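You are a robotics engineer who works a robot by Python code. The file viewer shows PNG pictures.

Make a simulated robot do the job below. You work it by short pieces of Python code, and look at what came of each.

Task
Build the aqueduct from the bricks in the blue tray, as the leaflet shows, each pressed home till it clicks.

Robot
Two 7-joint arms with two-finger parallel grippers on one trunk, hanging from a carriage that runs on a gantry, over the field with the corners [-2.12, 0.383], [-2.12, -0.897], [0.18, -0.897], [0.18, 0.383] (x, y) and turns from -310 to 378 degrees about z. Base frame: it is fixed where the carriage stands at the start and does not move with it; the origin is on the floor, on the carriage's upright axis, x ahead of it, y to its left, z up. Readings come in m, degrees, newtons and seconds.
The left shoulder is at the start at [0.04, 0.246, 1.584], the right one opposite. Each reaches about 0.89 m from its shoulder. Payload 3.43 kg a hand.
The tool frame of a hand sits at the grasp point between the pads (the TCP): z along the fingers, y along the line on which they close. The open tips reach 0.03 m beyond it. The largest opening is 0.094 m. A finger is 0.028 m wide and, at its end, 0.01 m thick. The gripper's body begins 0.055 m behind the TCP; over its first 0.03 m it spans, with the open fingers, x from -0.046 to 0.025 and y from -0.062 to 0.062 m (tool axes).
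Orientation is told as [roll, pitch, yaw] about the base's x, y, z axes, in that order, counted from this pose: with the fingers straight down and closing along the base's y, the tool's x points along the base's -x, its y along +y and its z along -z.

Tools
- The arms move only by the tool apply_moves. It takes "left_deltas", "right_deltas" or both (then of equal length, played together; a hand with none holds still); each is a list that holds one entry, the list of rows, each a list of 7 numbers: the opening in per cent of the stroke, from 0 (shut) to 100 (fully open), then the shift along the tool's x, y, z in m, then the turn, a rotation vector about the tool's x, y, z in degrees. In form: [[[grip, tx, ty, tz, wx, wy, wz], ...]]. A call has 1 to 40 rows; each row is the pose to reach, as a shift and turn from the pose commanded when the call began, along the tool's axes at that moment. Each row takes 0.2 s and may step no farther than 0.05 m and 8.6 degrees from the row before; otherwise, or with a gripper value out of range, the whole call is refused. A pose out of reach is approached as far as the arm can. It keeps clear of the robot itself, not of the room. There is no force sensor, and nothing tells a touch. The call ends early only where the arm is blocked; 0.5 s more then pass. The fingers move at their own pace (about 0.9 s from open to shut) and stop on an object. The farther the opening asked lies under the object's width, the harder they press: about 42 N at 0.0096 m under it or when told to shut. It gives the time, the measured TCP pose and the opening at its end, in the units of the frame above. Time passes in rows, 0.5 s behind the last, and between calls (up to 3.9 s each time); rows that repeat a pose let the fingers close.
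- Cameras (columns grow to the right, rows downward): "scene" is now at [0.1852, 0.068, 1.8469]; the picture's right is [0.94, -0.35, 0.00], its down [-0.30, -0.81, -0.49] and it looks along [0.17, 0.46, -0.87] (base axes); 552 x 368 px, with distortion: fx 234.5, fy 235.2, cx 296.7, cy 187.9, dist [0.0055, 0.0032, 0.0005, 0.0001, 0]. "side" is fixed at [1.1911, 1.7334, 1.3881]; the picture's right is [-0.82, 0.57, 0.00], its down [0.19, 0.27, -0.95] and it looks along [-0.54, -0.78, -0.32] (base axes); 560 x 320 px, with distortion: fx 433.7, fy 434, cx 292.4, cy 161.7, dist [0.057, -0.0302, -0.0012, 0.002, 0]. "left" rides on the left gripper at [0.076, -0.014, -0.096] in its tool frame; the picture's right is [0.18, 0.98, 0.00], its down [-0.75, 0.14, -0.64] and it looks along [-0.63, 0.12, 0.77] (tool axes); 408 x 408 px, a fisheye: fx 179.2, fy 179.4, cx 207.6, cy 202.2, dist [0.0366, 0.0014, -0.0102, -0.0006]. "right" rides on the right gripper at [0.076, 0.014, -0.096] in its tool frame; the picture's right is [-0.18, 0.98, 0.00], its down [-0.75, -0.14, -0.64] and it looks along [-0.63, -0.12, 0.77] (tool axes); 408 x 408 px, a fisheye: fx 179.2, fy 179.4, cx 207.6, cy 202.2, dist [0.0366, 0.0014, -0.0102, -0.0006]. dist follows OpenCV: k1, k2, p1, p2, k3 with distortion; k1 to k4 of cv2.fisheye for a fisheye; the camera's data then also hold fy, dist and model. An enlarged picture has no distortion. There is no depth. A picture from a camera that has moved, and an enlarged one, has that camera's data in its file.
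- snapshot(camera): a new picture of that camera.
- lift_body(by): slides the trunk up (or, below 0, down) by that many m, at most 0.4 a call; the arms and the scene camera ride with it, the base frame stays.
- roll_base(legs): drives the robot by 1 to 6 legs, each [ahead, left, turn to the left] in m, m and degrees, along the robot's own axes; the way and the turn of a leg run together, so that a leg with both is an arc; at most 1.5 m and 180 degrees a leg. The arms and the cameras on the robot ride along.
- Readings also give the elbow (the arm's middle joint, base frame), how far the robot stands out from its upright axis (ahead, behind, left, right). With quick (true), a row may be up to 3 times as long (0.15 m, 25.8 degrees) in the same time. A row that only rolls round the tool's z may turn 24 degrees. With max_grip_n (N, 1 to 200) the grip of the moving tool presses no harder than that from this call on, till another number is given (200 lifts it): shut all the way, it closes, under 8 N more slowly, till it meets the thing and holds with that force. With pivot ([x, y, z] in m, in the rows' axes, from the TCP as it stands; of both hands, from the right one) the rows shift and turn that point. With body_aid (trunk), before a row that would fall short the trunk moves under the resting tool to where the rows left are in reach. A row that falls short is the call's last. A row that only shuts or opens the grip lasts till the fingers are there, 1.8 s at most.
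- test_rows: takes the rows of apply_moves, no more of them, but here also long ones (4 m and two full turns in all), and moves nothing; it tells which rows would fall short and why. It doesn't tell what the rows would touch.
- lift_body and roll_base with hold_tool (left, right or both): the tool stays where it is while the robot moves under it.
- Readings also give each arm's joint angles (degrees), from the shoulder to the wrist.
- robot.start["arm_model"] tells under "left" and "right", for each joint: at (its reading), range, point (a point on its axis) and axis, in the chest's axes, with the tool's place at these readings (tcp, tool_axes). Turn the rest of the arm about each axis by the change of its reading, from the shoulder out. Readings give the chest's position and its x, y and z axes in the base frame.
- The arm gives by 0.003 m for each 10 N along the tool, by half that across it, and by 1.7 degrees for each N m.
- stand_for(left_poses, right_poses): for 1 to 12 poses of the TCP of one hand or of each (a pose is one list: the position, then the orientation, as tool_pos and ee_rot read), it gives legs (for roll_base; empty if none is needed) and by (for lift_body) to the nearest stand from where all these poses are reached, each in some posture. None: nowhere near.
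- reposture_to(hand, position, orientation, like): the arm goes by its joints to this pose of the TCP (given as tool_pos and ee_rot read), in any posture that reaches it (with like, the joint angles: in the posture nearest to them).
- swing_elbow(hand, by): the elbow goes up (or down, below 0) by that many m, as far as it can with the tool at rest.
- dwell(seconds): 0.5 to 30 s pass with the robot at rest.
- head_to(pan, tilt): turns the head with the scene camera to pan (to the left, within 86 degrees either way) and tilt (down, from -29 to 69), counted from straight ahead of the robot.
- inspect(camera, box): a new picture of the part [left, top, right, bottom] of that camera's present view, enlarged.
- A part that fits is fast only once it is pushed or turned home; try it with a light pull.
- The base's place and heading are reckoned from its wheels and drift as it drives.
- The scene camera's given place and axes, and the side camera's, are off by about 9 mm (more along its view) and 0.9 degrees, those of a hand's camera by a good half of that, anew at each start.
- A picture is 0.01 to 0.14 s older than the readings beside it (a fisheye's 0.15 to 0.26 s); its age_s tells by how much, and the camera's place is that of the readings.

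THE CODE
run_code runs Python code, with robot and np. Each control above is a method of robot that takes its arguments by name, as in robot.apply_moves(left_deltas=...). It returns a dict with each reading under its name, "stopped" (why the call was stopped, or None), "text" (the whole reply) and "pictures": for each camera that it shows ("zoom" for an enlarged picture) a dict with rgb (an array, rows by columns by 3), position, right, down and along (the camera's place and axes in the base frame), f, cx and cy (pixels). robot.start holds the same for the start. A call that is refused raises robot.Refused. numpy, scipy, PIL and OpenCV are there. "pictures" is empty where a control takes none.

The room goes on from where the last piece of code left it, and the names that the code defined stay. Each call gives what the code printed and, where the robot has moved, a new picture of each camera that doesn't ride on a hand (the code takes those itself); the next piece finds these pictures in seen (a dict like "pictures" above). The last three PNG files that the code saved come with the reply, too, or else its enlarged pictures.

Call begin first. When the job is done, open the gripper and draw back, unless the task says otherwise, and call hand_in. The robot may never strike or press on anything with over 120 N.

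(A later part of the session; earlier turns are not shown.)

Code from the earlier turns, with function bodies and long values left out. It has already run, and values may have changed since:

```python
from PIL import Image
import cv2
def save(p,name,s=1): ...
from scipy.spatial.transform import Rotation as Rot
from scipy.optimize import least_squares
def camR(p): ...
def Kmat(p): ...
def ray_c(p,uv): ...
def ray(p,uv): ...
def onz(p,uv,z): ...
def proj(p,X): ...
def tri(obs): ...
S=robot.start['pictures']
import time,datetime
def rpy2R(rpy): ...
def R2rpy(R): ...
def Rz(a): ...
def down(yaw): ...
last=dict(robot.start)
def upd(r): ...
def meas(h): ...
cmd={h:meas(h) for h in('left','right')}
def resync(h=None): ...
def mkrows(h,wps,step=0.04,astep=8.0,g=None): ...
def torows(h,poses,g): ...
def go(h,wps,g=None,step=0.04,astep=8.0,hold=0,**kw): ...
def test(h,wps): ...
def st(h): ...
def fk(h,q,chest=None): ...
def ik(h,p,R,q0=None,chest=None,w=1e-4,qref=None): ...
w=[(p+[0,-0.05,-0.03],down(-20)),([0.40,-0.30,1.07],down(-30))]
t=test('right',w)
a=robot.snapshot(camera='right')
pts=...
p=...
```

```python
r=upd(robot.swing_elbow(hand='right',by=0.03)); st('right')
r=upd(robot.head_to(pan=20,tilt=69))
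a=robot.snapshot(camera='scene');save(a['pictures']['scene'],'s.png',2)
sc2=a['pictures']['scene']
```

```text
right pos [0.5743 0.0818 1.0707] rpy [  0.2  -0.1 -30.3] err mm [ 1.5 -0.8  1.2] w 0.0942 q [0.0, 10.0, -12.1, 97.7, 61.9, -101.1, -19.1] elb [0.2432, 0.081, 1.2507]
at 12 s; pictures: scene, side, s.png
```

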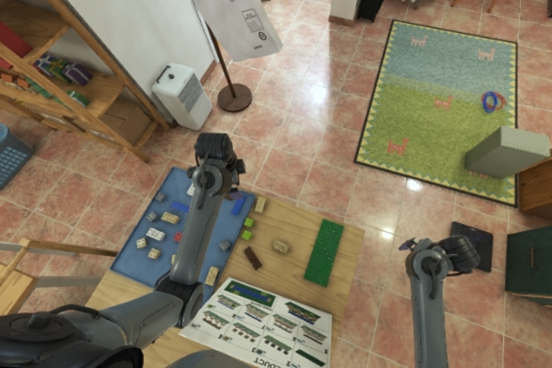

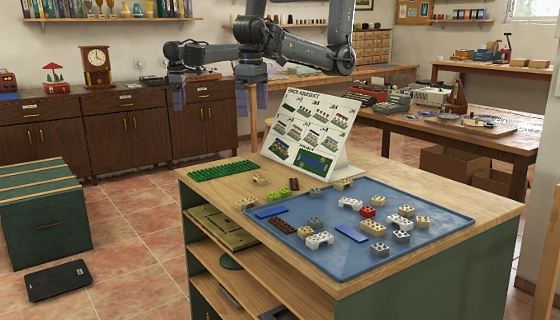

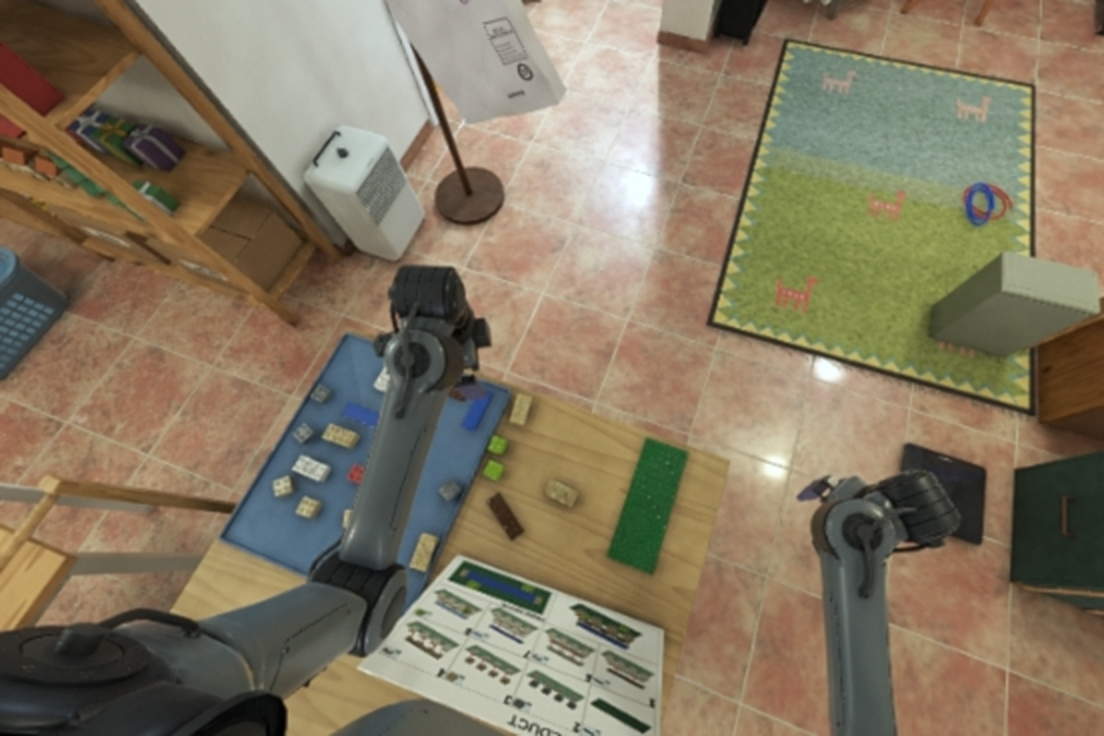

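```python
r=upd(robot.roll_base(legs=[[0,0,-20]]))
r=upd(robot.lift_body(by=-0.12)); r=upd(robot.dwell(seconds=0.5)); print(r['text']); resync()
LEAF=np.array([[0.325,0.24,0.83],[0.325,0.69,0.83],[0.155,0.68,1.10],[0.155,0.22,1.10]])
_u,_v=np.meshgrid(np.linspace(0,1,30),np.linspace(0,1,24))
LP=((1-_v)[...,None]*((1-_u)[...,None]*LEAF[0]+_u[...,None]*LEAF[1])+_v[...,None]*((1-_u)[...,None]*LEAF[3]+_u[...,None]*LEAF[2])).reshape(-1,3)
def segd(a,b,P):
    t=np.clip((P-a)@(b-a)/((b-a)@(b-a)+1e-12),0,1); return np.linalg.norm(P-(a+t[:,None]*(b-a)),axis=1).min()
def clear(h,q=None,chest=None):
    q=last[h+'_joint angles'] if q is None else q
    p,R,J=fk(h,q,chest)
    return dict(up=round(segd(J[1],J[3],LP)-0.06,3),fore=round(segd(J[3],J[4],LP)-0.06,3),wrist=round(segd(J[4],J[5],LP)-0.06,3),hand=round(segd(J[5],p-0.07*R[:,2],LP)-0.07,3),cam=round(np.linalg.norm(LP-(p+R@[0.076,0,-0.096]),axis=1).min()-0.03,3))
print(clear('left'),clear('right'))
for yaw in(-90,-45,0):
    print(yaw,test('left',[([0.6,0.45,0.99],down(yaw)),([0.55,0.35,0.96],down(yaw))]))
```

```text
time: 16.6
left_tool_pos: [0.6808, 0.5332, 1.0409]
left_ee_rot: [-0.2, 0.2, -80.5]
left_width: 0.094
left_joint angles: [1.2, 4.6, 5.7, 109.8, 12.0, -112.2, -77.0]
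left_elbow: [0.3426, 0.6091, 1.1286]
right_tool_pos: [0.4466, -0.0378, 0.9502]
right_ee_rot: [0.1, -0.1, -50.4]
right_width: 0.0942
right_joint angles: [0.0, 10.0, -12.1, 97.6, 61.8, -101.1, -19.0]
right_elbow: [0.1391, 0.0739, 1.1279]
trunk travel left (down, up): [-0.616, 0.165]
robot x, y, heading: [0.1722, 0.379, -20.3]
stands out: [0.482, 0.094, 0.405, 0.362]
chest position: [0.1747, 0.3788, 1.4642]
chest axes: [[0.9371, -0.349, 0.0], [0.349, 0.9371, 0.0], [0.0, 0.0, 1.0]]
head pan, tilt: [20.1, 68.7]
{'up': np.float64(0.115), 'fore': np.float64(0.115), 'wrist': np.float64(0.378), 'hand': np.float64(0.381), 'cam': np.float64(0.424)} {'up': np.float64(0.09), 'fore': np.float64(0.09), 'wrist': np.float64(0.246), 'hand': np.float64(0.27), 'cam': np.float64(0.245)}
-90 every row is in reach
-45 left hand would fall short: row 2, 3 (row 2: the arm would meet the robot's body; short by 0.019 m and 5.0 degrees; another posture of the arm reaches the last pose; with body_aid the robot looks for a place from which the rows are in reach)
0 left hand would fall short: row 2, 3, 4, 5 (row 2: the arm would meet the robot's body; short by 0.013 m and 8.0 degrees; another posture of the arm reaches the last pose; with body_aid the robot looks for a place from which the rows are in reach)
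at 17 s; pictures: scene, side
```

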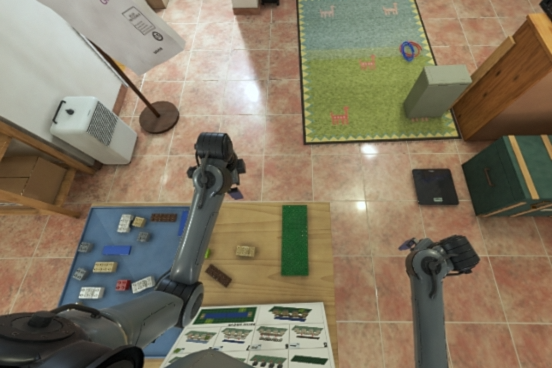

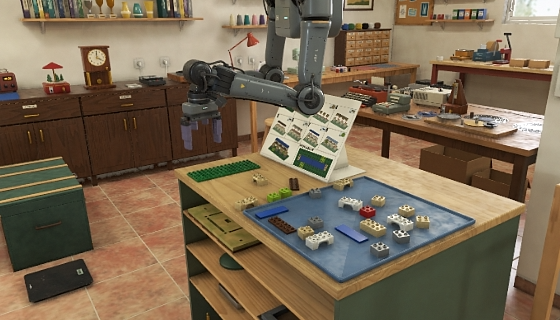

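```python
def lift(by):
    r=upd(robot.lift_body(by=by))
    for h in cmd: cmd[h]=(cmd[h][0]+[0,0,by],cmd[h][1])
    return r
def safe_go(h,wps,**kw):
    t=test(h,wps)
    if 'every row' not in t: raise RuntimeError(t)
    return go(h,wps,**kw)
safe_go('left',[([0.6,0.45,0.96],down(-80))])
lift(0.09)
safe_go('left',[([0.57,0.38,0.99],down(-60)),([0.55,0.34,0.95],down(0))],hold=2)
st('left');print(clear('left'))
a=robot.snapshot(camera='left');save(a['pictures']['left'],'l.png',2)
z=robot.inspect(camera='left',box=[140,40,280,180]);save(z['pictures']['zoom'],'z1.png',2)
print(z['text'],z['pictures']['zoom']['rgb'].shape,{a:b for a,b in z['pictures']['zoom'].items() if a!='rgb'})
print({a:b for a,b in a['pictures']['left'].items() if a!='rgb'})
```

```text
left pos [0.548  0.3388 0.9493] rpy [-0.2 -0.1  0. ] err mm [-2.  -1.2 -0.7] w 0.094 q [-3.5, -7.9, -25.2, 82.9, 50.5, -78.9, -4.6] elb [0.2862, 0.5365, 1.2202]
{'up': np.float64(0.115), 'fore': np.float64(0.115), 'wrist': np.float64(0.237), 'hand': np.float64(0.22), 'cam': np.float64(0.21)}
1.91 times; it has an f, cx and cy of its own (408, 408, 3) {'position': array([0.4716, 0.3247, 1.0456]), 'right': array([-0.1824,  0.9832, -0.0035]), 'down': array([0.7532, 0.142 , 0.6424]), 'along': array([ 0.6321,  0.1145, -0.7664]), 'f': 342.0, 'cx': 196.2, 'cy': 450.2, 'age_s': 0.199}
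{'position': array([0.4716, 0.3247, 1.0456]), 'right': array([-0.1824,  0.9832, -0.0035]), 'down': array([0.7532, 0.142 , 0.6424]), 'along': array([ 0.6321,  0.1145, -0.7664]), 'f': 179.2, 'cx': 207.6, 'cy': 202.2, 'fy': 179.4, 'dist': array([ 0.0366,  0.0014, -0.0102, -0.0006]), 'model': 'fisheye', 'age_s': 0.199}
at 22 s; pictures: scene, side, l.png, z1.png
```

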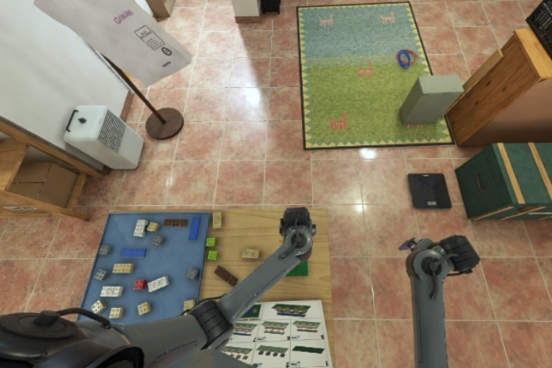

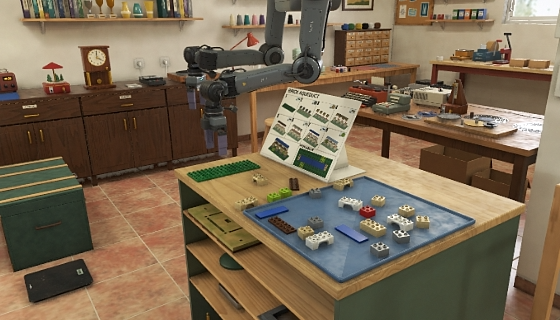

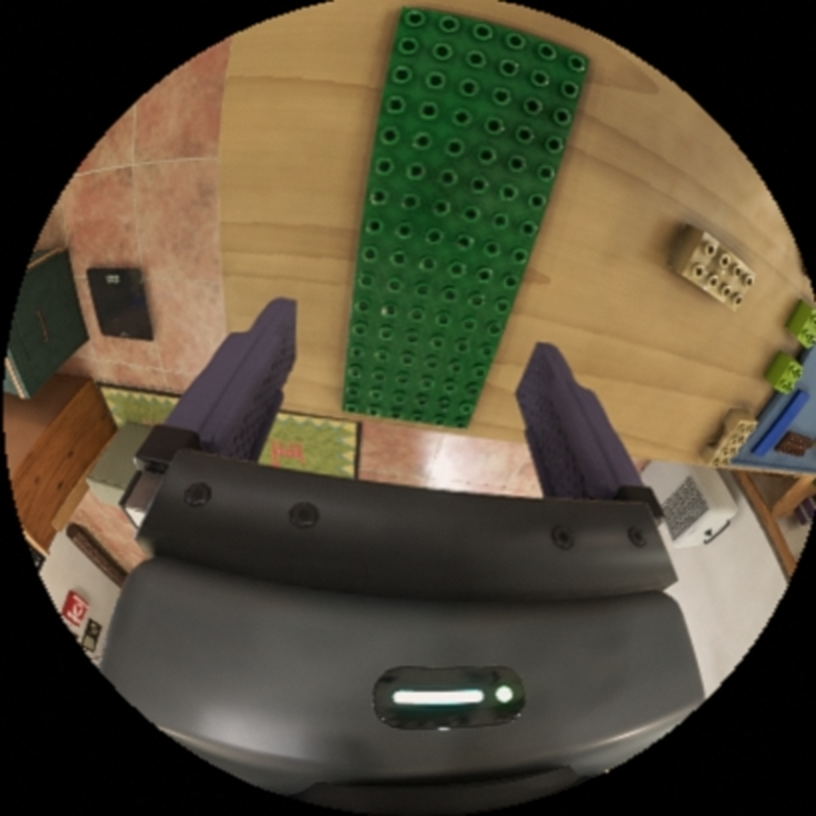

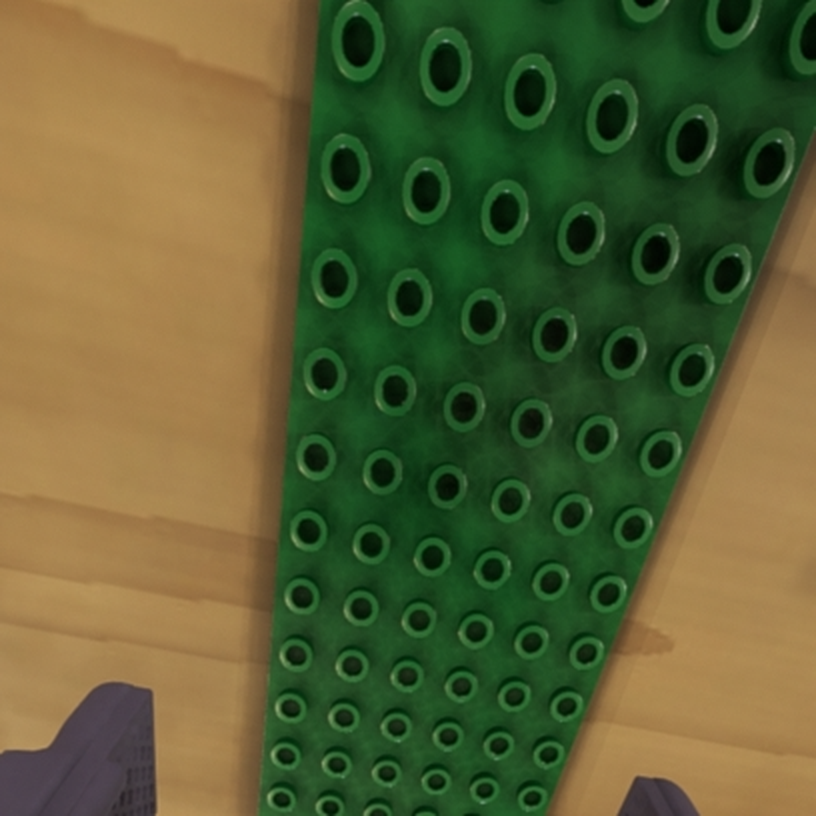

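```python
HE={'left':np.zeros(6),'right':np.zeros(6)}   # correction in the camera frame: rotvec (rad), shift (m)
PXO=0.0
FE={h:{k:v for k,v in S[h].items() if k!='rgb'} for h in('left','right')}
def corr(p,h,he=None):
    he=HE[h] if he is None else he
    R=camR(p); R2=R@Rot.from_rotvec(he[:3]).as_matrix()
    q=dict(p); q['position']=np.array(p['position'])+R@he[3:]; q['right'],q['down'],q['along']=R2.T
    q['cx']=p['cx']+PXO;q['cy']=p['cy']+PXO
    q['raw']={k:v for k,v in p.items() if k!='rgb'}
    return q
def snap(h): return corr(robot.snapshot(camera=h)['pictures'][h],h)
def zoom_at(h,full,pts,margin=3,minsz=40):
    uv=proj(full,pts); lo=uv.min(0)-margin; hi=uv.max(0)+margin
    c=(lo+hi)/2; s=max((hi-lo).max(),minsz)/2
    box=[int(max(0,np.floor(c[0]-s))),int(max(0,np.floor(c[1]-s))),int(min(408,np.ceil(c[0]+s))),int(min(408,np.ceil(c[1]+s)))]
    return corr(robot.inspect(camera=h,box=box)['pictures']['zoom'],h)
def rect(p,c,yaw,sx,sy,z,res=0.0002,mask=False):
    # image columns along the yaw direction (u), rows along -v (top view, not mirrored)
    nx,ny=int(round(sx/res)),int(round(sy/res))
    u,v=np.meshgrid((np.arange(nx)-(nx-1)/2)*res,-(np.arange(ny)-(ny-1)/2)*res)
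    X=np.stack([u,v,0*u],-1).reshape(-1,3)@Rz(yaw).T+[c[0],c[1],z]
    uv=proj(p,X).reshape(ny,nx,2).astype(np.float32)
    im=cv2.remap(p['rgb'],uv[...,0],uv[...,1],cv2.INTER_CUBIC)
    H,W=p['rgb'].shape[:2]
    m=(uv[...,0]>=0)&(uv[...,0]<=W-1)&(uv[...,1]>=0)&(uv[...,1]<=H-1)
    return (im,m) if mask else im
upd(robot.dwell(seconds=1)); st('left')
t=time.time();F=snap('left');print(time.time()-t)
cs=onz(F,np.array([[414,17],[578,63],[349,403],[461,419]])/2-0.25,0.843);print(cs)
print(np.linalg.norm(cs[0]-cs[1])/5,np.linalg.norm(cs[0]-cs[2])/15,np.linalg.norm(cs[3]-cs[2])/5)
c=cs.mean(0)
t=time.time();Z=zoom_at('left',F,c+np.array([[.025,.025,0],[-.025,.025,0],[.025,-.025,0],[-.025,-.025,0]]));print(time.time()-t,Z['f'])
save(Z,'z1.png',2)
save(rect(Z,c,0,0.07,0.07,0.843,0.0001),'z2.png')
save(rect(F,c,0,0.3,0.15,0.843,0.0003),'z3.png')
```

```text
left pos [0.5479 0.3387 0.9493] rpy [-0.2 -0.1 -0.1] err mm [-2.1 -1.3 -0.7] w 0.094 q [-3.5, -7.9, -25.2, 82.9, 50.4, -78.9, -4.6] elb [0.2862, 0.5365, 1.2202]
1.1225082874298096
[[0.398  0.3098 0.843 ]
 [0.3987 0.3954 0.843 ]
 [0.6459 0.3057 0.843 ]
 [0.6461 0.3914 0.843 ]]
0.017113559962810075 0.01652946991125359 0.017136617012569244
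0.7227644920349121 971.0
at 23 s; pictures: scene, side, z1.png, z2.png, z3.png
```

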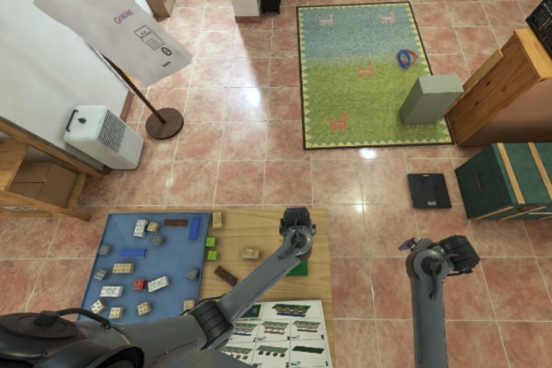

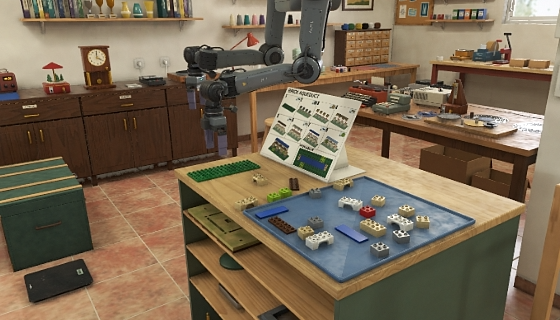

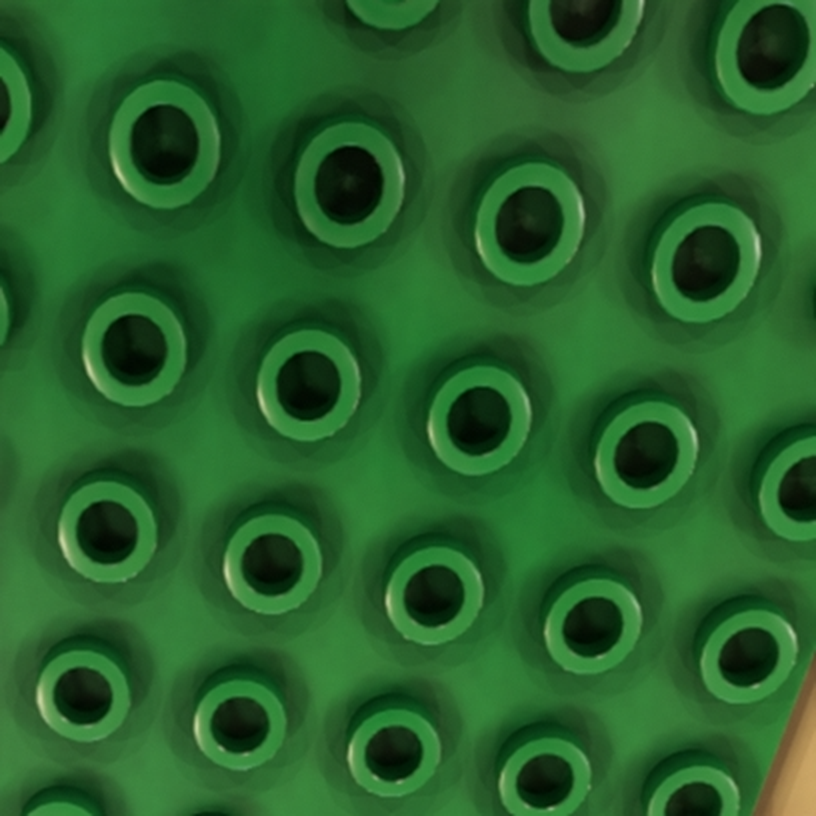

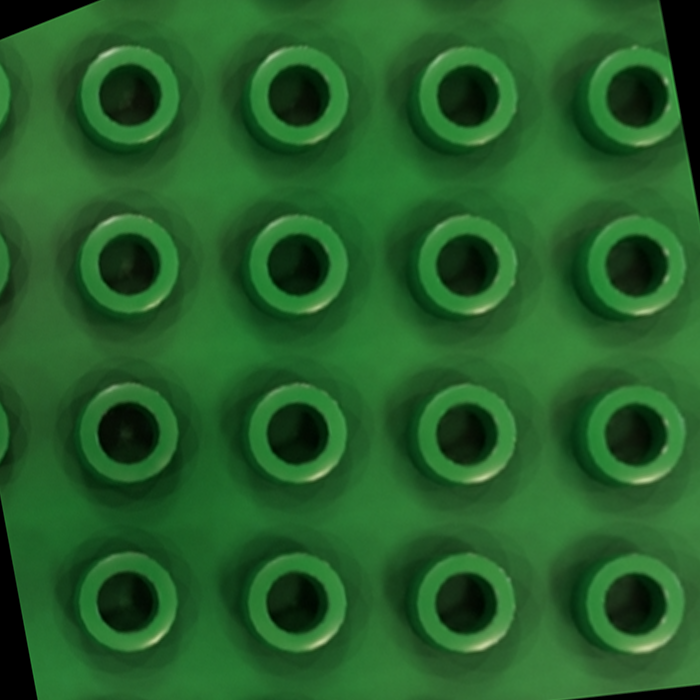

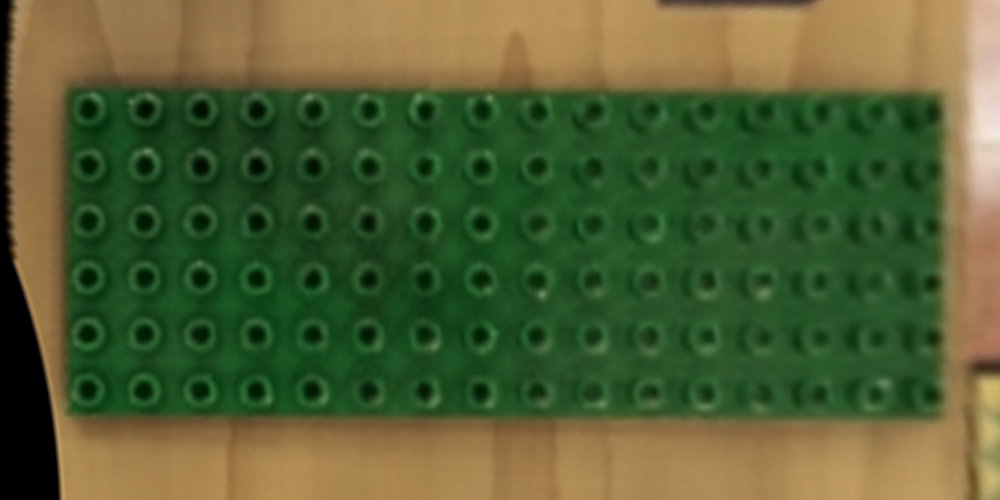

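```python
from scipy import ndimage as ndi
PITCH=0.016
def ring_kernel(res,rin,rout,w=0.0003,wout=0.6):
    n=int((rout+4*w)/res)+1; y,x=np.mgrid[-n:n+1,-n:n+1]*res; r=np.hypot(x,y)
    def dg(r0):
        k=(r-r0)/w*np.exp(-((r-r0)/w)**2/2)/np.maximum(r,res); 
        kp=np.clip(k,0,None);kn=np.clip(-k,0,None); return kp/kp.sum()-kn/kn.sum()
    return (dg(rin)-wout*dg(rout)).astype(np.float32)
def gray(im): 
    g=im.astype(np.float32).max(2)*0.5+im.astype(np.float32).mean(2)*0.5
    return np.log(g+12)
def find_rings(p,pts,z,srch=0.003,rin=0.00295,rout=0.0047,res=0.00015,wout=0.6):
    K=ring_kernel(res,rin,rout,wout=wout); n=K.shape[0]//2; out=[]
    sz=2*(srch+(n+1)*res); N=int(round(sz/res))|1; sz=N*res
    H,W=p['rgb'].shape[:2]
    for X in pts:
        u=proj(p,[X[0],X[1],z])[0]
        if not(0<u[0]<W and 0<u[1]<H): out.append(None);continue
        im,m=rect(p,X,0,sz,sz,z,res,True)
        s=cv2.filter2D(gray(im),-1,K)[n:-n,n:-n]
        i,j=np.unravel_index(s.argmax(),s.shape)
        if min(i,j)<1 or max(i,j)>s.shape[0]-2: out.append(None);continue
        k=int(rout/res)+1
        if not m[n+i-k:n+i+k+1,n+j-k:n+j+k+1].all(): out.append(None);continue
        di=0.5*(s[i-1,j]-s[i+1,j])/(s[i-1,j]-2*s[i,j]+s[i+1,j]); dj=0.5*(s[i,j-1]-s[i,j+1])/(s[i,j-1]-2*s[i,j]+s[i,j+1])
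        c=(s.shape[0]-1)/2
        out.append((np.array([X[0]+(j+dj-c)*res,X[1]-(i+di-c)*res,z]),float(s[i,j])))
    return out
def grid(nx,ny,pitch=None):
    pitch=pitch or PITCH
    return np.array([[(i-(nx-1)/2)*pitch,(j-(ny-1)/2)*pitch,0] for i in range(nx) for j in range(ny)])
def place(G,pose): return G@Rz(pose[3]).T+np.array(pose[:3])
def fit2d(G,P,w=None,scale=False):
    G=G[:,:2];P=P[:,:2];g,p=G.mean(0),P.mean(0);a,b=G-g,P-p
    c=(a*b).sum();s=(a[:,0]*b[:,1]-a[:,1]*b[:,0]).sum();yaw=np.degrees(np.arctan2(s,c));k=np.hypot(c,s)/(a*a).sum()
    R=Rz(yaw)[:2,:2]*(k if scale else 1);t=p-R@g
    return t,yaw,k,P-(G@R.T+t)
GP=grid(16,6)
z=0.853
cs=onz(F,np.array([[414,17],[578,63]])/2-0.25,z);print(cs,np.linalg.norm(cs[0]-cs[1])/5)
c0=cs.mean(0)+[0.12,-0.001,0]
PL=np.array([c0[0],c0[1],z,-0.5])
def survey(h,PL,cols=((0,5),(4,10),(9,16)),srch=0.005,G=GP):
    F=snap(h);P=place(G,PL);obs=[]
    for a,b in cols:
        idx=np.arange(a*6,b*6)
        uv=proj(F,P[idx]); ok=np.hypot(uv[:,0]-204,uv[:,1]-204)<185
        idx=idx[ok]
        if len(idx)<4: continue
        Z=zoom_at(h,F,P[idx],margin=7)
        for i,o in zip(idx,find_rings(Z,P[idx],PL[2],srch)):
            if o is not None: obs.append(dict(i=i,X=o[0],s=o[1],uv=proj(Z,o[0])[0],cam=Z['raw']))
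    return F,obs
F,obs=survey('left',PL)
print(len(obs),np.round([o['s'] for o in obs],2))
t,yaw,k,rs=fit2d(GP[[o['i'] for o in obs]],np.array([o['X'] for o in obs]),scale=True);print(t,yaw,k,np.round(rs.T*1000,2))
CAL=[dict(obs=obs,q=last['left_joint angles'],cmd=cmd['left'],meas=meas('left'))]
Image.new('RGB',(8,8)).save('n.png')
```

```text
[[0.4016 0.3105 0.853 ]
 [0.4023 0.3919 0.853 ]] 0.016268863024862888
102 [0.93 0.91 0.92 0.89 0.91 0.94 0.83 0.84 0.84 0.8  0.87 0.86 0.71 0.71 0.7  0.72 0.78 0.79 0.64 0.6  0.61 0.59 0.66 0.65 1.11 1.08 1.04 1.04 1.14
 1.12 1.05 1.   0.93 0.96 1.04 1.11 1.08 0.99 1.03 0.99 1.02 1.07 1.1  1.05 1.09 1.05 1.06 1.02 1.03 1.02 0.95 0.99 1.   0.99 0.99 0.96 0.91 0.93
 0.92 0.97 1.12 1.1  1.04 1.07 1.08 1.1  1.1  1.13 1.08 1.07 1.08 1.09 1.1  1.13 1.09 1.09 1.08 1.07 1.12 1.07 1.11 1.08 1.09 1.03 1.11 1.08 1.05
 1.06 1.06 1.04 1.12 1.06 1.05 1.08 1.05 1.03 1.05 1.   1.04 0.98 0.97 0.93]
[0.5227 0.3492] -0.16878506911488697 1.0047282211760296 [[ 0.05  0.05  0.07  0.11  0.12  0.1  -0.   -0.01  0.02  0.04  0.08  0.06 -0.04 -0.04 -0.02 -0.06  0.02  0.04 -0.03 -0.03 -0.1  -0.06 -0.11 -0.07
   0.04  0.04  0.04  0.05  0.07  0.1  -0.    0.01  0.    0.03  0.03  0.04 -0.02 -0.02 -0.02  0.    0.01  0.   -0.07 -0.06 -0.05 -0.03 -0.06 -0.04
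  -0.09 -0.07 -0.06 -0.07 -0.09 -0.07 -0.12 -0.12 -0.1  -0.1  -0.11 -0.07 -0.08 -0.07 -0.06 -0.05 -0.03 -0.02 -0.08 -0.08 -0.05 -0.04 -0.02 -0.01
  -0.08 -0.06 -0.04 -0.02 -0.01  0.02 -0.03 -0.02  0.    0.02  0.02  0.04 -0.01  0.02  0.02  0.04  0.07  0.09  0.04  0.04  0.09  0.1   0.12  0.16
   0.07  0.09  0.09  0.14  0.18  0.21]
 [ 0.08  0.04  0.   -0.01 -0.1  -0.1   0.05  0.02 -0.   -0.05 -0.1  -0.18  0.07  0.01 -0.03 -0.04 -0.11 -0.16 -0.03  0.01 -0.06 -0.03 -0.11 -0.18
   0.11  0.11  0.08  0.05  0.01 -0.03  0.07  0.1   0.08  0.02 -0.   -0.03  0.07  0.07  0.04  0.   -0.01 -0.03  0.05  0.02  0.01 -0.01 -0.03 -0.05
   0.02 -0.   -0.03 -0.03 -0.06 -0.07 -0.01 -0.   -0.05 -0.05 -0.09 -0.07  0.06  0.06  0.04  0.05  0.03  0.04  0.03  0.04  0.03  0.03  0.03  0.06
   0.03  0.02  0.03  0.03  0.04  0.03  0.01  0.01  0.01  0.02  0.03  0.03 -0.01 -0.01 -0.    0.01  0.02  0.04 -0.03 -0.03 -0.02 -0.    0.01  0.06
  -0.05 -0.04 -0.02 -0.02  0.02  0.04]]
at 23 s; pictures: n.png
```

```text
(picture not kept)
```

```python
PL=np.array([0.5227,0.3492,0.854,-0.17])
def tilt(yaw,rx=0,ry=0): return down(yaw)@Rot.from_euler('xy',[rx,ry],degrees=True).as_matrix()
def settle(s=0.8): return upd(robot.dwell(seconds=s))
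def coarse(h,F,PL,G=GP,srch=0.007):
    P=place(G,PL);uv=proj(F,P);ok=np.where(np.hypot(uv[:,0]-204,uv[:,1]-204)<180)[0]
    o=find_rings(F,P[ok],PL[2],srch,res=0.0003)
    d=np.array([x[0]-P[i] for i,x in zip(ok,o) if x is not None and x[1]>0.25])
    return np.median(d,0),len(d)
def calpose(h,p,R,store):
    safe_go(h,[(p,R)],hold=2,astep=6,step=0.03);settle();st(h)
    F=snap(h);d,n=coarse(h,F,PL);P2=PL.copy();P2[:2]+=d[:2]
    F,obs=survey(h,P2)
    obs=[o for o in obs if o['s']>0.4]
    t,yaw,k,rs=fit2d(GP[[o['i'] for o in obs]],np.array([o['X'] for o in obs]),scale=True)
    print('   coarse',d,n,'n',len(obs),t,round(yaw,2),round(k,4),'rms',round(rs.std()*1000,2),min(clear(h).values()))
    store.append(dict(obs=obs,q=last[h+'_joint angles'],cmd=cmd[h],meas=meas(h)))
for p,R in [([0.55,0.35,0.915],down(0)),([0.50,0.36,0.915],down(0)),([0.62,0.35,0.915],down(0)),([0.56,0.37,0.93],down(30)),([0.56,0.33,0.93],down(-30))]:
    calpose('left',np.array(p),R,CAL)
```

```text
left pos [0.5484 0.3484 0.914 ] rpy [-0.2 -0.1 -0.1] err mm [-1.6 -1.6 -1. ] w 0.094 q [-4.8, -10.5, -18.5, 78.2, 40.9, -72.6, -1.4] elb [0.2744, 0.5297, 1.2188]
   coarse [-0.0001 -0.0007  0.    ] 56 n 96 [0.5228 0.349 ] -0.11 0.9957 rms 0.08 0.11
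left pos [0.4982 0.3587 0.9133] rpy [-0.2 -0.1 -0.1] err mm [-1.8 -1.3 -1.7] w 0.094 q [-12.2, -8.4, -23.0, 84.7, 42.6, -71.8, 0.3] elb [0.237, 0.5534, 1.2249]
   coarse [-0.0012 -0.0016  0.    ] 48 n 96 [0.5212 0.348 ] -0.17 0.9903 rms 0.12 0.087
left pos [0.6179 0.3484 0.9144] rpy [-0.2 -0.1 -0.1] err mm [-2.1 -1.6 -0.6] w 0.094 q [4.7, -10.0, -12.4, 68.9, 31.2, -73.3, 3.5] elb [0.3287, 0.5122, 1.2255]
   coarse [-0.     -0.0005  0.    ] 55 n 66 [0.5234 0.3491] -0.1 0.989 rms 0.05 0.154
left pos [0.5566 0.3696 0.9287] rpy [-0.1  0.1 30.2] err mm [-3.4 -0.4 -1.3] w 0.094 q [-5.3, -9.8, -17.0, 81.8, 46.1, -74.9, 21.8] elb [0.2747, 0.5343, 1.2186]
   coarse [ 0.0018 -0.0025  0.    ] 59 n 92 [0.5245 0.3472] -0.09 0.9989 rms 0.06 0.109
left pos [0.5588 0.3298 0.9299] rpy [  0.1   0.  -29.9] err mm [-1.2 -0.2 -0.1] w 0.094 q [-2.1, -3.1, -25.2, 80.2, 20.4, -79.0, -4.4] elb [0.3028, 0.5598, 1.2158]
   coarse [-0.0008  0.0017  0.    ] 50 n 89 [0.5223 0.3512] -0.11 0.9987 rms 0.05 0.126
at 35 s; pictures: scene, side, 107_zoom.png, 108_zoom.png, 109_zoom.png
```

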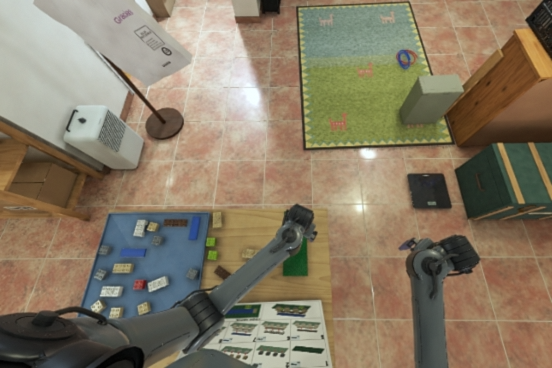

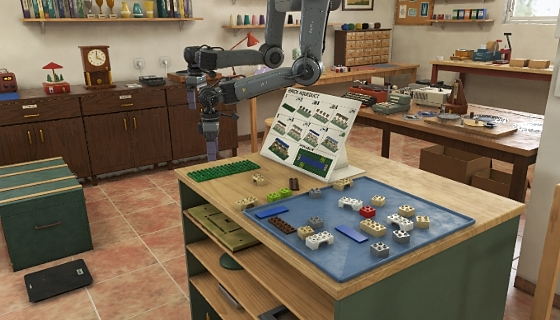

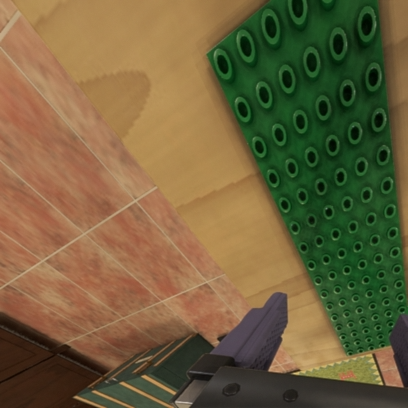

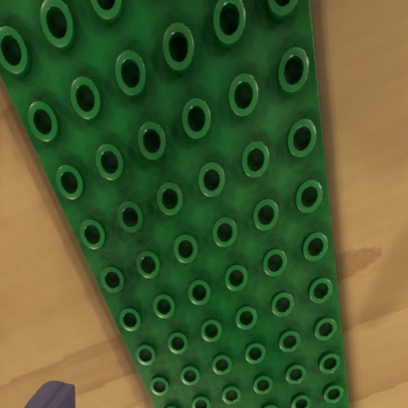

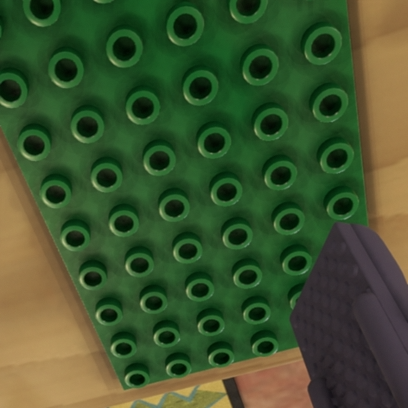

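```python
def tiny(): Image.new('RGB',(8,8)).save('n.png')
for p,R in [([0.54,0.33,0.94],down(-70)),([0.53,0.33,0.94],down(-110)),([0.50,0.34,0.94],down(-150)),([0.53,0.33,0.95],down(-90)),([0.53,0.33,0.95],tilt(-45,0,20)),([0.55,0.35,0.95],tilt(0,20,0)),([0.55,0.35,0.95],tilt(0,-20,0)),([0.55,0.35,0.94],tilt(0,0,-20)),([0.55,0.36,0.93],down(65)),([0.53,0.37,0.93],down(100))]:
    try: calpose('left',np.array(p),R,CAL)
    except RuntimeError as e: print('skip',p,str(e)[:200])
tiny()
```

```text
left pos [0.5378 0.3299 0.9394] rpy [ -0.1   0.  -70. ] err mm [-2.2 -0.1 -0.6] w 0.094 q [-3.9, 1.5, -27.4, 85.6, 1.8, -81.4, -23.8] elb [0.3016, 0.5907, 1.2134]
   coarse [0.0009 0.0031 0.    ] 62 n 102 [0.524  0.3523] -0.24 0.9966 rms 0.05 0.124
left pos [0.5282 0.3272 0.9399] rpy [   0.2    0.2 -110. ] err mm [-1.8 -2.8 -0.1] w 0.094 q [-2.7, 4.6, -28.2, 86.3, -17.7, -81.2, -43.6] elb [0.3155, 0.6019, 1.2137]
   coarse [0.0041 0.0045 0.    ] 55 n 103 [0.5274 0.3534] -0.11 0.9942 rms 0.03 0.134
left pos [0.4984 0.3398 0.9395] rpy [   0.     0.1 -150. ] err mm [-1.6 -0.2 -0.5] w 0.094 q [-2.7, 9.1, -31.1, 88.6, -36.8, -79.5, -61.6] elb [0.3198, 0.6292, 1.2126]
   coarse [0.007  0.0032 0.    ] 24 n 97 [0.5297 0.352 ] -0.1 1.0 rms 0.08 0.142
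left pos [0.5278 0.33   0.9469] rpy [  0.   -0.1 -90.1] err mm [-2.2  0.  -3.1] w 0.094 q [-4.3, 3.6, -27.7, 88.5, -10.4, -82.8, -31.5] elb [0.3002, 0.6018, 1.2145]
   coarse [0.0027 0.0038 0.    ] 59 n 106 [0.5259 0.3527] -0.21 1.0005 rms 0.04 0.126
left pos [0.5289 0.3288 0.9488] rpy [  0.2  19.8 -45.2] err mm [-1.1 -1.2 -1.2] w 0.094 q [5.5, -3.2, -30.1, 73.9, 10.2, -100.3, -4.8] elb [0.3409, 0.5443, 1.2212]
   coarse [0.0001 0.0005 0.    ] 18 n 98 [0.524  0.3499] -0.08 1.0052 rms 0.03 0.162
left pos [0.5497 0.35   0.9473] rpy [-20.1   0.2  -0.1] err mm [-0.3  0.  -2.7] w 0.094 q [-10.9, -5.4, 0.3, 90.3, -39.7, -68.1, 57.3] elb [0.2564, 0.5788, 1.2156]
   coarse [ 0.0007 -0.0006  0.    ] 40 n 101 [0.5235 0.3491] -0.09 0.9976 rms 0.08 0.094
left pos [0.549  0.3494 0.9483] rpy [20.   0.1  0.3] err mm [-1.  -0.6 -1.7] w 0.094 q [7.9, 5.0, -38.0, 77.1, -15.0, -97.5, 71.9] elb [0.3656, 0.5803, 1.2196]
   coarse [-0.0003 -0.0033  0.    ] 45 n 95 [0.5221 0.3461] -0.21 0.9874 rms 0.05 0.185
left pos [0.5486 0.348  0.9383] rpy [ -0.1 -19.8  -0.2] err mm [-1.4 -2.  -1.7] w 0.094 q [9.9, 24.6, -62.3, 91.3, -1.1, -71.5, 85.0] elb [0.4006, 0.6818, 1.2405]
   coarse [-0.0011 -0.0003  0.    ] 41 n 85 [0.5218 0.3493] -0.08 0.9881 rms 0.12 0.163
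left pos [0.5491 0.3577 0.9296] rpy [ 0.  -0.2 64.8] err mm [-0.9 -2.3 -0.4] w 0.094 q [-5.7, 1.6, -23.4, 85.8, 5.7, -79.9, 103.3] elb [0.2887, 0.5953, 1.2103]
   coarse [ 0.0038 -0.0045  0.    ] 65 n 101 [0.526  0.3451] -0.15 0.9931 rms 0.04 0.118
left pos [0.5287 0.3692 0.9283] rpy [  0.    0.2 100.1] err mm [-1.3 -0.8 -1.7] w 0.094 q [-9.8, -1.0, -23.8, 88.4, 24.4, -78.6, 119.8] elb [0.2644, 0.5883, 1.2136]
   coarse [ 0.0063 -0.0028  0.    ] 66 n 104 [0.5286 0.3465] -0.23 0.9962 rms 0.03 0.098
at 66 s; pictures: scene, side, n.png
```

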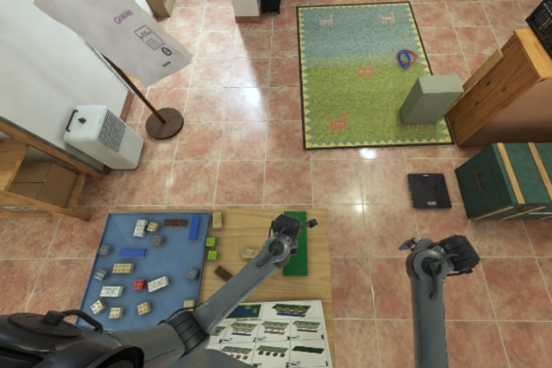

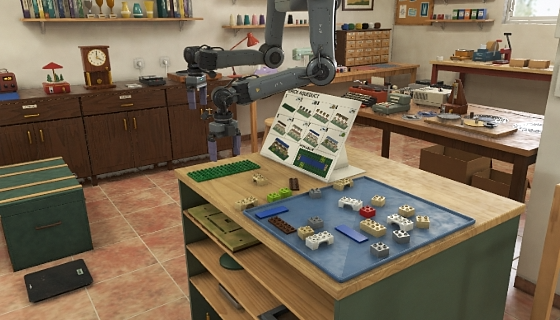

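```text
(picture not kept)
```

```python
def Tm(R,p): T=np.eye(4);T[:3,:3]=R;T[:3,3]=p;return T
def Tv(v): return Tm(Rot.from_rotvec(v[:3]).as_matrix(),v[3:6])
def vT(T): return np.r_[Rot.from_matrix(T[:3,:3]).as_rotvec(),T[:3,3]]
def Tcam(p): return Tm(camR(p),np.array(p['position']))
def Tpl(PL): return Tm(Rz(PL[3]),PL[:3])
def pnp(obs,G,T0,pxo=0.0):
    # returns the object's pose in the camera frame
    n=np.array([[(o['uv'][0]-o['cam']['cx']-pxo)/o['cam']['f'],(o['uv'][1]-o['cam']['cy']-pxo)/o['cam']['f'],1] for o in obs]);n/=np.linalg.norm(n,axis=1)[:,None]
    P=G[[o['i'] for o in obs]]
    def f(v):
        T=T0@Tv(v);c=P@T[:3,:3].T+T[:3,3]
        return (c-n*(c*n).sum(1)[:,None]).ravel()*1000*0.18/np.repeat(np.linalg.norm(c,axis=1),3)
    s=least_squares(f,np.zeros(6),loss='soft_l1',f_scale=0.05,x_scale=[.01]*3+[.001]*3)
    return T0@Tv(s.x),np.sqrt((s.fun**2).mean()*1.5)
for pxo in(-1,-0.5,0,0.5):
    print(pxo,np.round([pnp(c['obs'],GP,np.linalg.inv(Tcam(c['obs'][0]['cam']))@Tpl(PL),pxo)[1] for c in CAL],3))
```

```text
-1 [0.103 0.092 0.063 0.122 0.065 0.09  0.059 0.026 0.098 0.023 0.027 0.073 0.1   0.061 0.028 0.037]
-0.5 [0.042 0.034 0.047 0.045 0.031 0.043 0.024 0.018 0.035 0.014 0.02  0.03  0.038 0.027 0.018 0.02 ]
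0 [0.033 0.045 0.043 0.047 0.028 0.029 0.036 0.019 0.045 0.018 0.017 0.036 0.038 0.05  0.02  0.017]
0.5 [0.089 0.103 0.051 0.123 0.061 0.071 0.075 0.028 0.109 0.029 0.022 0.082 0.1   0.094 0.032 0.033]
at 66 s; pictures: none, as the robot has not moved
```

```python
for c in CAL:
    c['Tc']=Tcam(c['obs'][0]['cam'])
    c['Tcp'],c['rms']=pnp(c['obs'],GP,np.linalg.inv(c['Tc'])@Tpl(PL),-0.25)
print(np.round([c['rms'] for c in CAL],3))
def solve_he(CAL,fixscale=False,PL0=None):
    def res(x):
        out=[]
        for c in CAL:
            T=c['Tcp'].copy();T[:3,3]*=(1 if fixscale else x[12])
            W=c['Tc']@Tv(x[:6])@T
            E=np.linalg.inv(Tpl(PL)@Tv(x[6:12]))@W
            v=vT(E); out.append(np.r_[np.degrees(v[:3])*3,v[3:]*1000])
        return np.array(out)
    s=least_squares(lambda x:res(x).ravel(),np.r_[np.zeros(12),1.0],x_scale=[.01]*3+[.001]*3+[.01]*3+[.001]*3+[.01])
    J=s.jac; sd=np.sqrt(np.diag(np.linalg.pinv(J.T@J)))*s.fun.std()
    return s.x,res(s.x),sd
for fs in(False,True):
    x,rs,sdv=solve_he(CAL,fs)
    print('HE deg',np.degrees(x[:3]),'mm',x[3:6]*1000,'plate deg',np.degrees(x[6:9]),'mm',x[9:12]*1000,'scale',x[12]);print('sd',sdv*1000)
print(np.round(rs/[3,3,3,1,1,1],2))
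```

```text
[0.022 0.026 0.043 0.023 0.022 0.026 0.022 0.017 0.023 0.015 0.018 0.022 0.022 0.032 0.017 0.015]
HE deg [ 0.1538  0.3439 -0.3948] mm [-0.38    1.6619  3.8157] plate deg [-0.0111 -0.0177  0.5285] mm [ 3.9256  0.3307 -4.3307] scale 1.0089799889503892
sd [0.6333 1.4996 1.775  0.1972 0.3731 0.5418 0.6442 0.6423 2.2641 0.1118 0.1118 0.6242 3.4686]
HE deg [ 0.1548  0.3509 -0.4024] mm [-0.3309  1.5382  4.7038] plate deg [-0.0109 -0.0172  0.5386] mm [ 3.9567  0.3218 -3.4976] scale 1.0
sd [0.6551 1.5525 1.8379 0.202  0.3825 0.4337 0.6663 0.6643 2.3438 0.1149 0.1155 0.5532 0.    ]
[[ 0.01  0.02 -0.05 -0.67  0.6   0.5 ]
 [ 0.14  0.01  0.03  0.1   0.49 -0.12]
 [ 0.01 -0.1  -0.02 -0.61 -0.04 -1.14]
 [-0.07  0.05  0.03  0.24  0.1  -0.89]
 [-0.06  0.01  0.04  0.54  0.34  0.57]
 [-0.02  0.01  0.04 -0.74  0.57  0.4 ]
 [-0.04  0.01 -0.06 -0.43 -0.5   0.12]
 [ 0.08 -0.06  0.07  0.29 -0.23 -0.26]
 [ 0.03  0.05 -0.01  0.5  -0.15  0.75]
 [-0.05  0.01 -0.04  0.16 -0.44  0.91]
 [ 0.05 -0.03  0.06 -0.27 -0.3   0.72]
 [-0.07  0.12 -0.02  0.2  -0.44 -0.11]
 [ 0.03 -0.04 -0.06  0.02 -0.94 -1.06]
 [-0.02 -0.09  0.03  0.64  0.7  -0.08]
 [-0.02  0.    0.   -0.19 -0.37 -0.38]
 [-0.01  0.02 -0.05  0.21  0.6   0.07]]
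at 66 s; pictures: none, as the robot has not moved
```

```python
PXO=-0.25
HE['left']=x[:6].copy()
Tp=Tpl(PL)@Tv(x[6:12]); PL=np.r_[Tp[:3,3],np.degrees(np.arctan2(Tp[1,0],Tp[0,0]))];print('PL',PL)
vs=np.array([np.linalg.inv(Tm(c['meas'][1],c['meas'][0]))@c['Tc'] for c in CAL])
Tn=vs.mean(0);u,_,vt=np.linalg.svd(Tn[:3,:3]);Tn[:3,:3]=u@vt;print(Tn,vs.std(0))
TNOM={'left':Tn}
def Ttc(h): return TNOM[h]@Tv(HE[h])
def Ttool(F,h): return Tcam(F['raw'])@np.linalg.inv(TNOM[h])
def toolinplate(h,obs,G=GP,PL_=None):
    PL_=PL if PL_ is None else PL_
    Tc=Tcam(obs[0]['cam'])@Tv(HE[h])
    T,rms=pnp(obs,G,np.linalg.inv(Tc)@Tpl(PL_),PXO)
    return np.linalg.inv(T)@np.linalg.inv(Ttc(h)),rms
safe_go('left',[([0.55,0.35,0.93],down(40)),([0.55,0.35,0.91],down(0))],hold=2);settle();st('left')
prev=None
for d in [(0,0,0),(0.0005,0,0),(0,0.0005,0),(0.001,0,0),(0,0,-0.005),(0,0,-0.005),(-0.0015,-0.0005,0),(0,0,0.01),(0,0,0)]:
    go('left',[(cmd['left'][0]+d,cmd['left'][1])],hold=1);settle(0.5)
    F,obs=survey('left',PL,cols=((4,9),(8,14)),srch=0.003)
    T,rms=toolinplate('left',obs);W=Tpl(PL)@T
    print(d,'vis-cmd',np.round((W[:3,3]-cmd['left'][0])*1000,2),np.round(R2rpy(W[:3,:3]),2),'read-cmd',np.round((meas('left')[0]-cmd['left'][0])*1000,2),round(rms,3),len(obs))
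tiny()
```

```text
PL [0.5267 0.3495 0.8505 0.3686]
[[ 0.1842 -0.7533 -0.6313  0.0765]
 [ 0.9829  0.1414  0.118  -0.0148]
 [ 0.0004 -0.6423  0.7665 -0.096 ]
 [ 0.      0.      0.      1.    ]] [[0.0017 0.0009 0.001  0.0007]
 [0.0003 0.0018 0.0009 0.0011]
 [0.0011 0.001  0.0008 0.0009]
 [0.     0.     0.     0.    ]]
left pos [0.5475 0.3495 0.9089] rpy [0.  0.1 0.2] err mm [-2.5 -0.5 -1.1] w 0.094 q [0.5, 6.9, -26.9, 79.1, -25.5, -75.0, 72.2] elb [0.3363, 0.6097, 1.213]
(0, 0, 0) vis-cmd [-1.9  -0.94 -1.23] [0.02 0.1  0.1 ] read-cmd [-2.5 -0.5 -1.1] 0.026 66
(0.0005, 0, 0) vis-cmd [-1.34 -0.96 -1.24] [-0.01  0.13  0.08] read-cmd [-1.3 -0.9 -1.2] 0.024 66
(0, 0.0005, 0) vis-cmd [-1.36 -1.4  -1.28] [0.01 0.12 0.08] read-cmd [-1.3 -1.4 -1.2] 0.023 66
(0.001, 0, 0) vis-cmd [-1.33 -1.47 -1.26] [-0.02  0.12  0.06] read-cmd [-1.2 -1.8 -0.7] 0.023 66
(0, 0, -0.005) vis-cmd [-1.67 -1.18 -1.05] [0.03 0.11 0.08] read-cmd [-1.5 -0.4 -1.4] 0.022 66
(0, 0, -0.005) vis-cmd [-1.78 -1.38 -1.63] [-0.01  0.12  0.08] read-cmd [-1.9 -0.8 -1.8] 0.026 66
(-0.0015, -0.0005, 0) vis-cmd [-1.81 -1.03 -1.51] [0.01 0.09 0.09] read-cmd [-1.4 -0.8 -1.2] 0.023 66
(0, 0, 0.01) vis-cmd [-1.58 -0.81 -1.15] [-0.01  0.14  0.07] read-cmd [-2.5 -1.4 -1.4] 0.023 66
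(0, 0, 0) vis-cmd [-1.6  -0.77 -1.14] [0.01 0.1  0.08] read-cmd [-2.5 -1.3 -1.4] 0.021 66
at 79 s; pictures: scene, side, n.png
```

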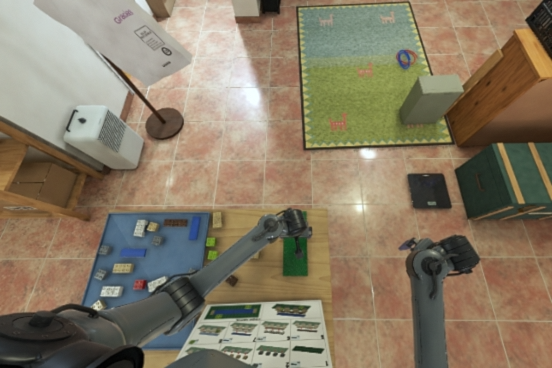

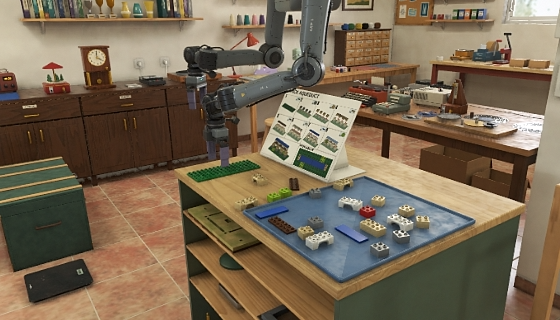

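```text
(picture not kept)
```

```python
TNOM['left'][:3,3]=[0.0763,-0.0143,-0.096]
def mosaic(h,c,sx,sy,z,res=0.0004,tile=0.12,yaw=0,F=None):
    F=F or snap(h); base=rect(F,c,yaw,sx,sy,z,res)
    nx,ny=int(np.ceil(sx/tile)),int(np.ceil(sy/tile));tiles=[]
    for i in range(nx):
        for j in range(ny):
            cc=np.array([((i+.5)/nx-.5)*sx,((j+.5)/ny-.5)*sy,0])
            P=(cc+np.array([[a*sx/nx/2,b*sy/ny/2,0] for a in(-1,1) for b in(-1,1)]))@Rz(yaw).T+[c[0],c[1],z]
            uv=proj(F,P)
            if np.hypot(*(uv.mean(0)-204))>175: continue
            try: tiles.append(zoom_at(h,F,P,margin=2))
            except robot.Refused as e: pass
    for Z in sorted(tiles,key=lambda Z:Z['f']):
        im,m=rect(Z,c,yaw,sx,sy,z,res,True);base[m]=im[m]
    return base,tiles,F
def ticks(im,c,res,step=0.05):
    im=im.copy();H,W=im.shape[:2]
    for x in np.arange(0,1.5,step):
        u=int((x-c[0])/res+W/2)
        if 0<u<W: cv2.line(im,(u,0),(u,12),(255,0,0),1);cv2.putText(im,'%.2f'%x,(u-18,26),0,0.45,(255,0,0),1)
        v=int(-(x-c[1])/res+H/2)
        if 0<v<H: cv2.line(im,(0,v),(12,v),(255,0,0),1);cv2.putText(im,'%.2f'%x,(14,v+4),0,0.45,(255,0,0),1)
    return im
safe_go('left',[([0.55,0.35,0.98],down(0)),([0.54,0.63,1.0],down(0))],hold=2);settle();st('left');print(clear('left'))
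c=[0.51,0.64];im,tl,F=mosaic('left',c,0.36,0.36,0.86);M1=(tl,F);save(ticks(im,c,0.0004),'m1.png')
safe_go('left',[([0.52,0.93,1.0],down(0))],hold=2);settle();st('left');print(clear('left'))
c=[0.51,0.95];im,tl,F=mosaic('left',c,0.36,0.36,0.86);M2=(tl,F);save(ticks(im,c,0.0004),'m2.png')
```

```text
left pos [0.5377 0.6304 0.999 ] rpy [0.  0.1 0.2] err mm [-2.3  0.4 -1. ] w 0.094 q [-22.7, -11.7, 25.6, 113.2, 1.5, -87.8, -9.0] elb [0.1819, 0.5827, 1.2334]
{'up': np.float64(0.077), 'fore': np.float64(0.077), 'wrist': np.float64(0.248), 'hand': np.float64(0.238), 'cam': np.float64(0.227)}
left pos [0.5183 0.9274 0.9995] rpy [0.  0.1 0.2] err mm [-1.7 -2.6 -0.5] w 0.094 q [0.2, 1.6, 72.9, 89.1, 18.7, -90.7, -71.1] elb [0.3203, 0.6303, 1.2149]
{'up': np.float64(0.143), 'fore': np.float64(0.143), 'wrist': np.float64(0.315), 'hand': np.float64(0.309), 'cam': np.float64(0.312)}
at 87 s; pictures: scene, side, m1.png, m2.png
```

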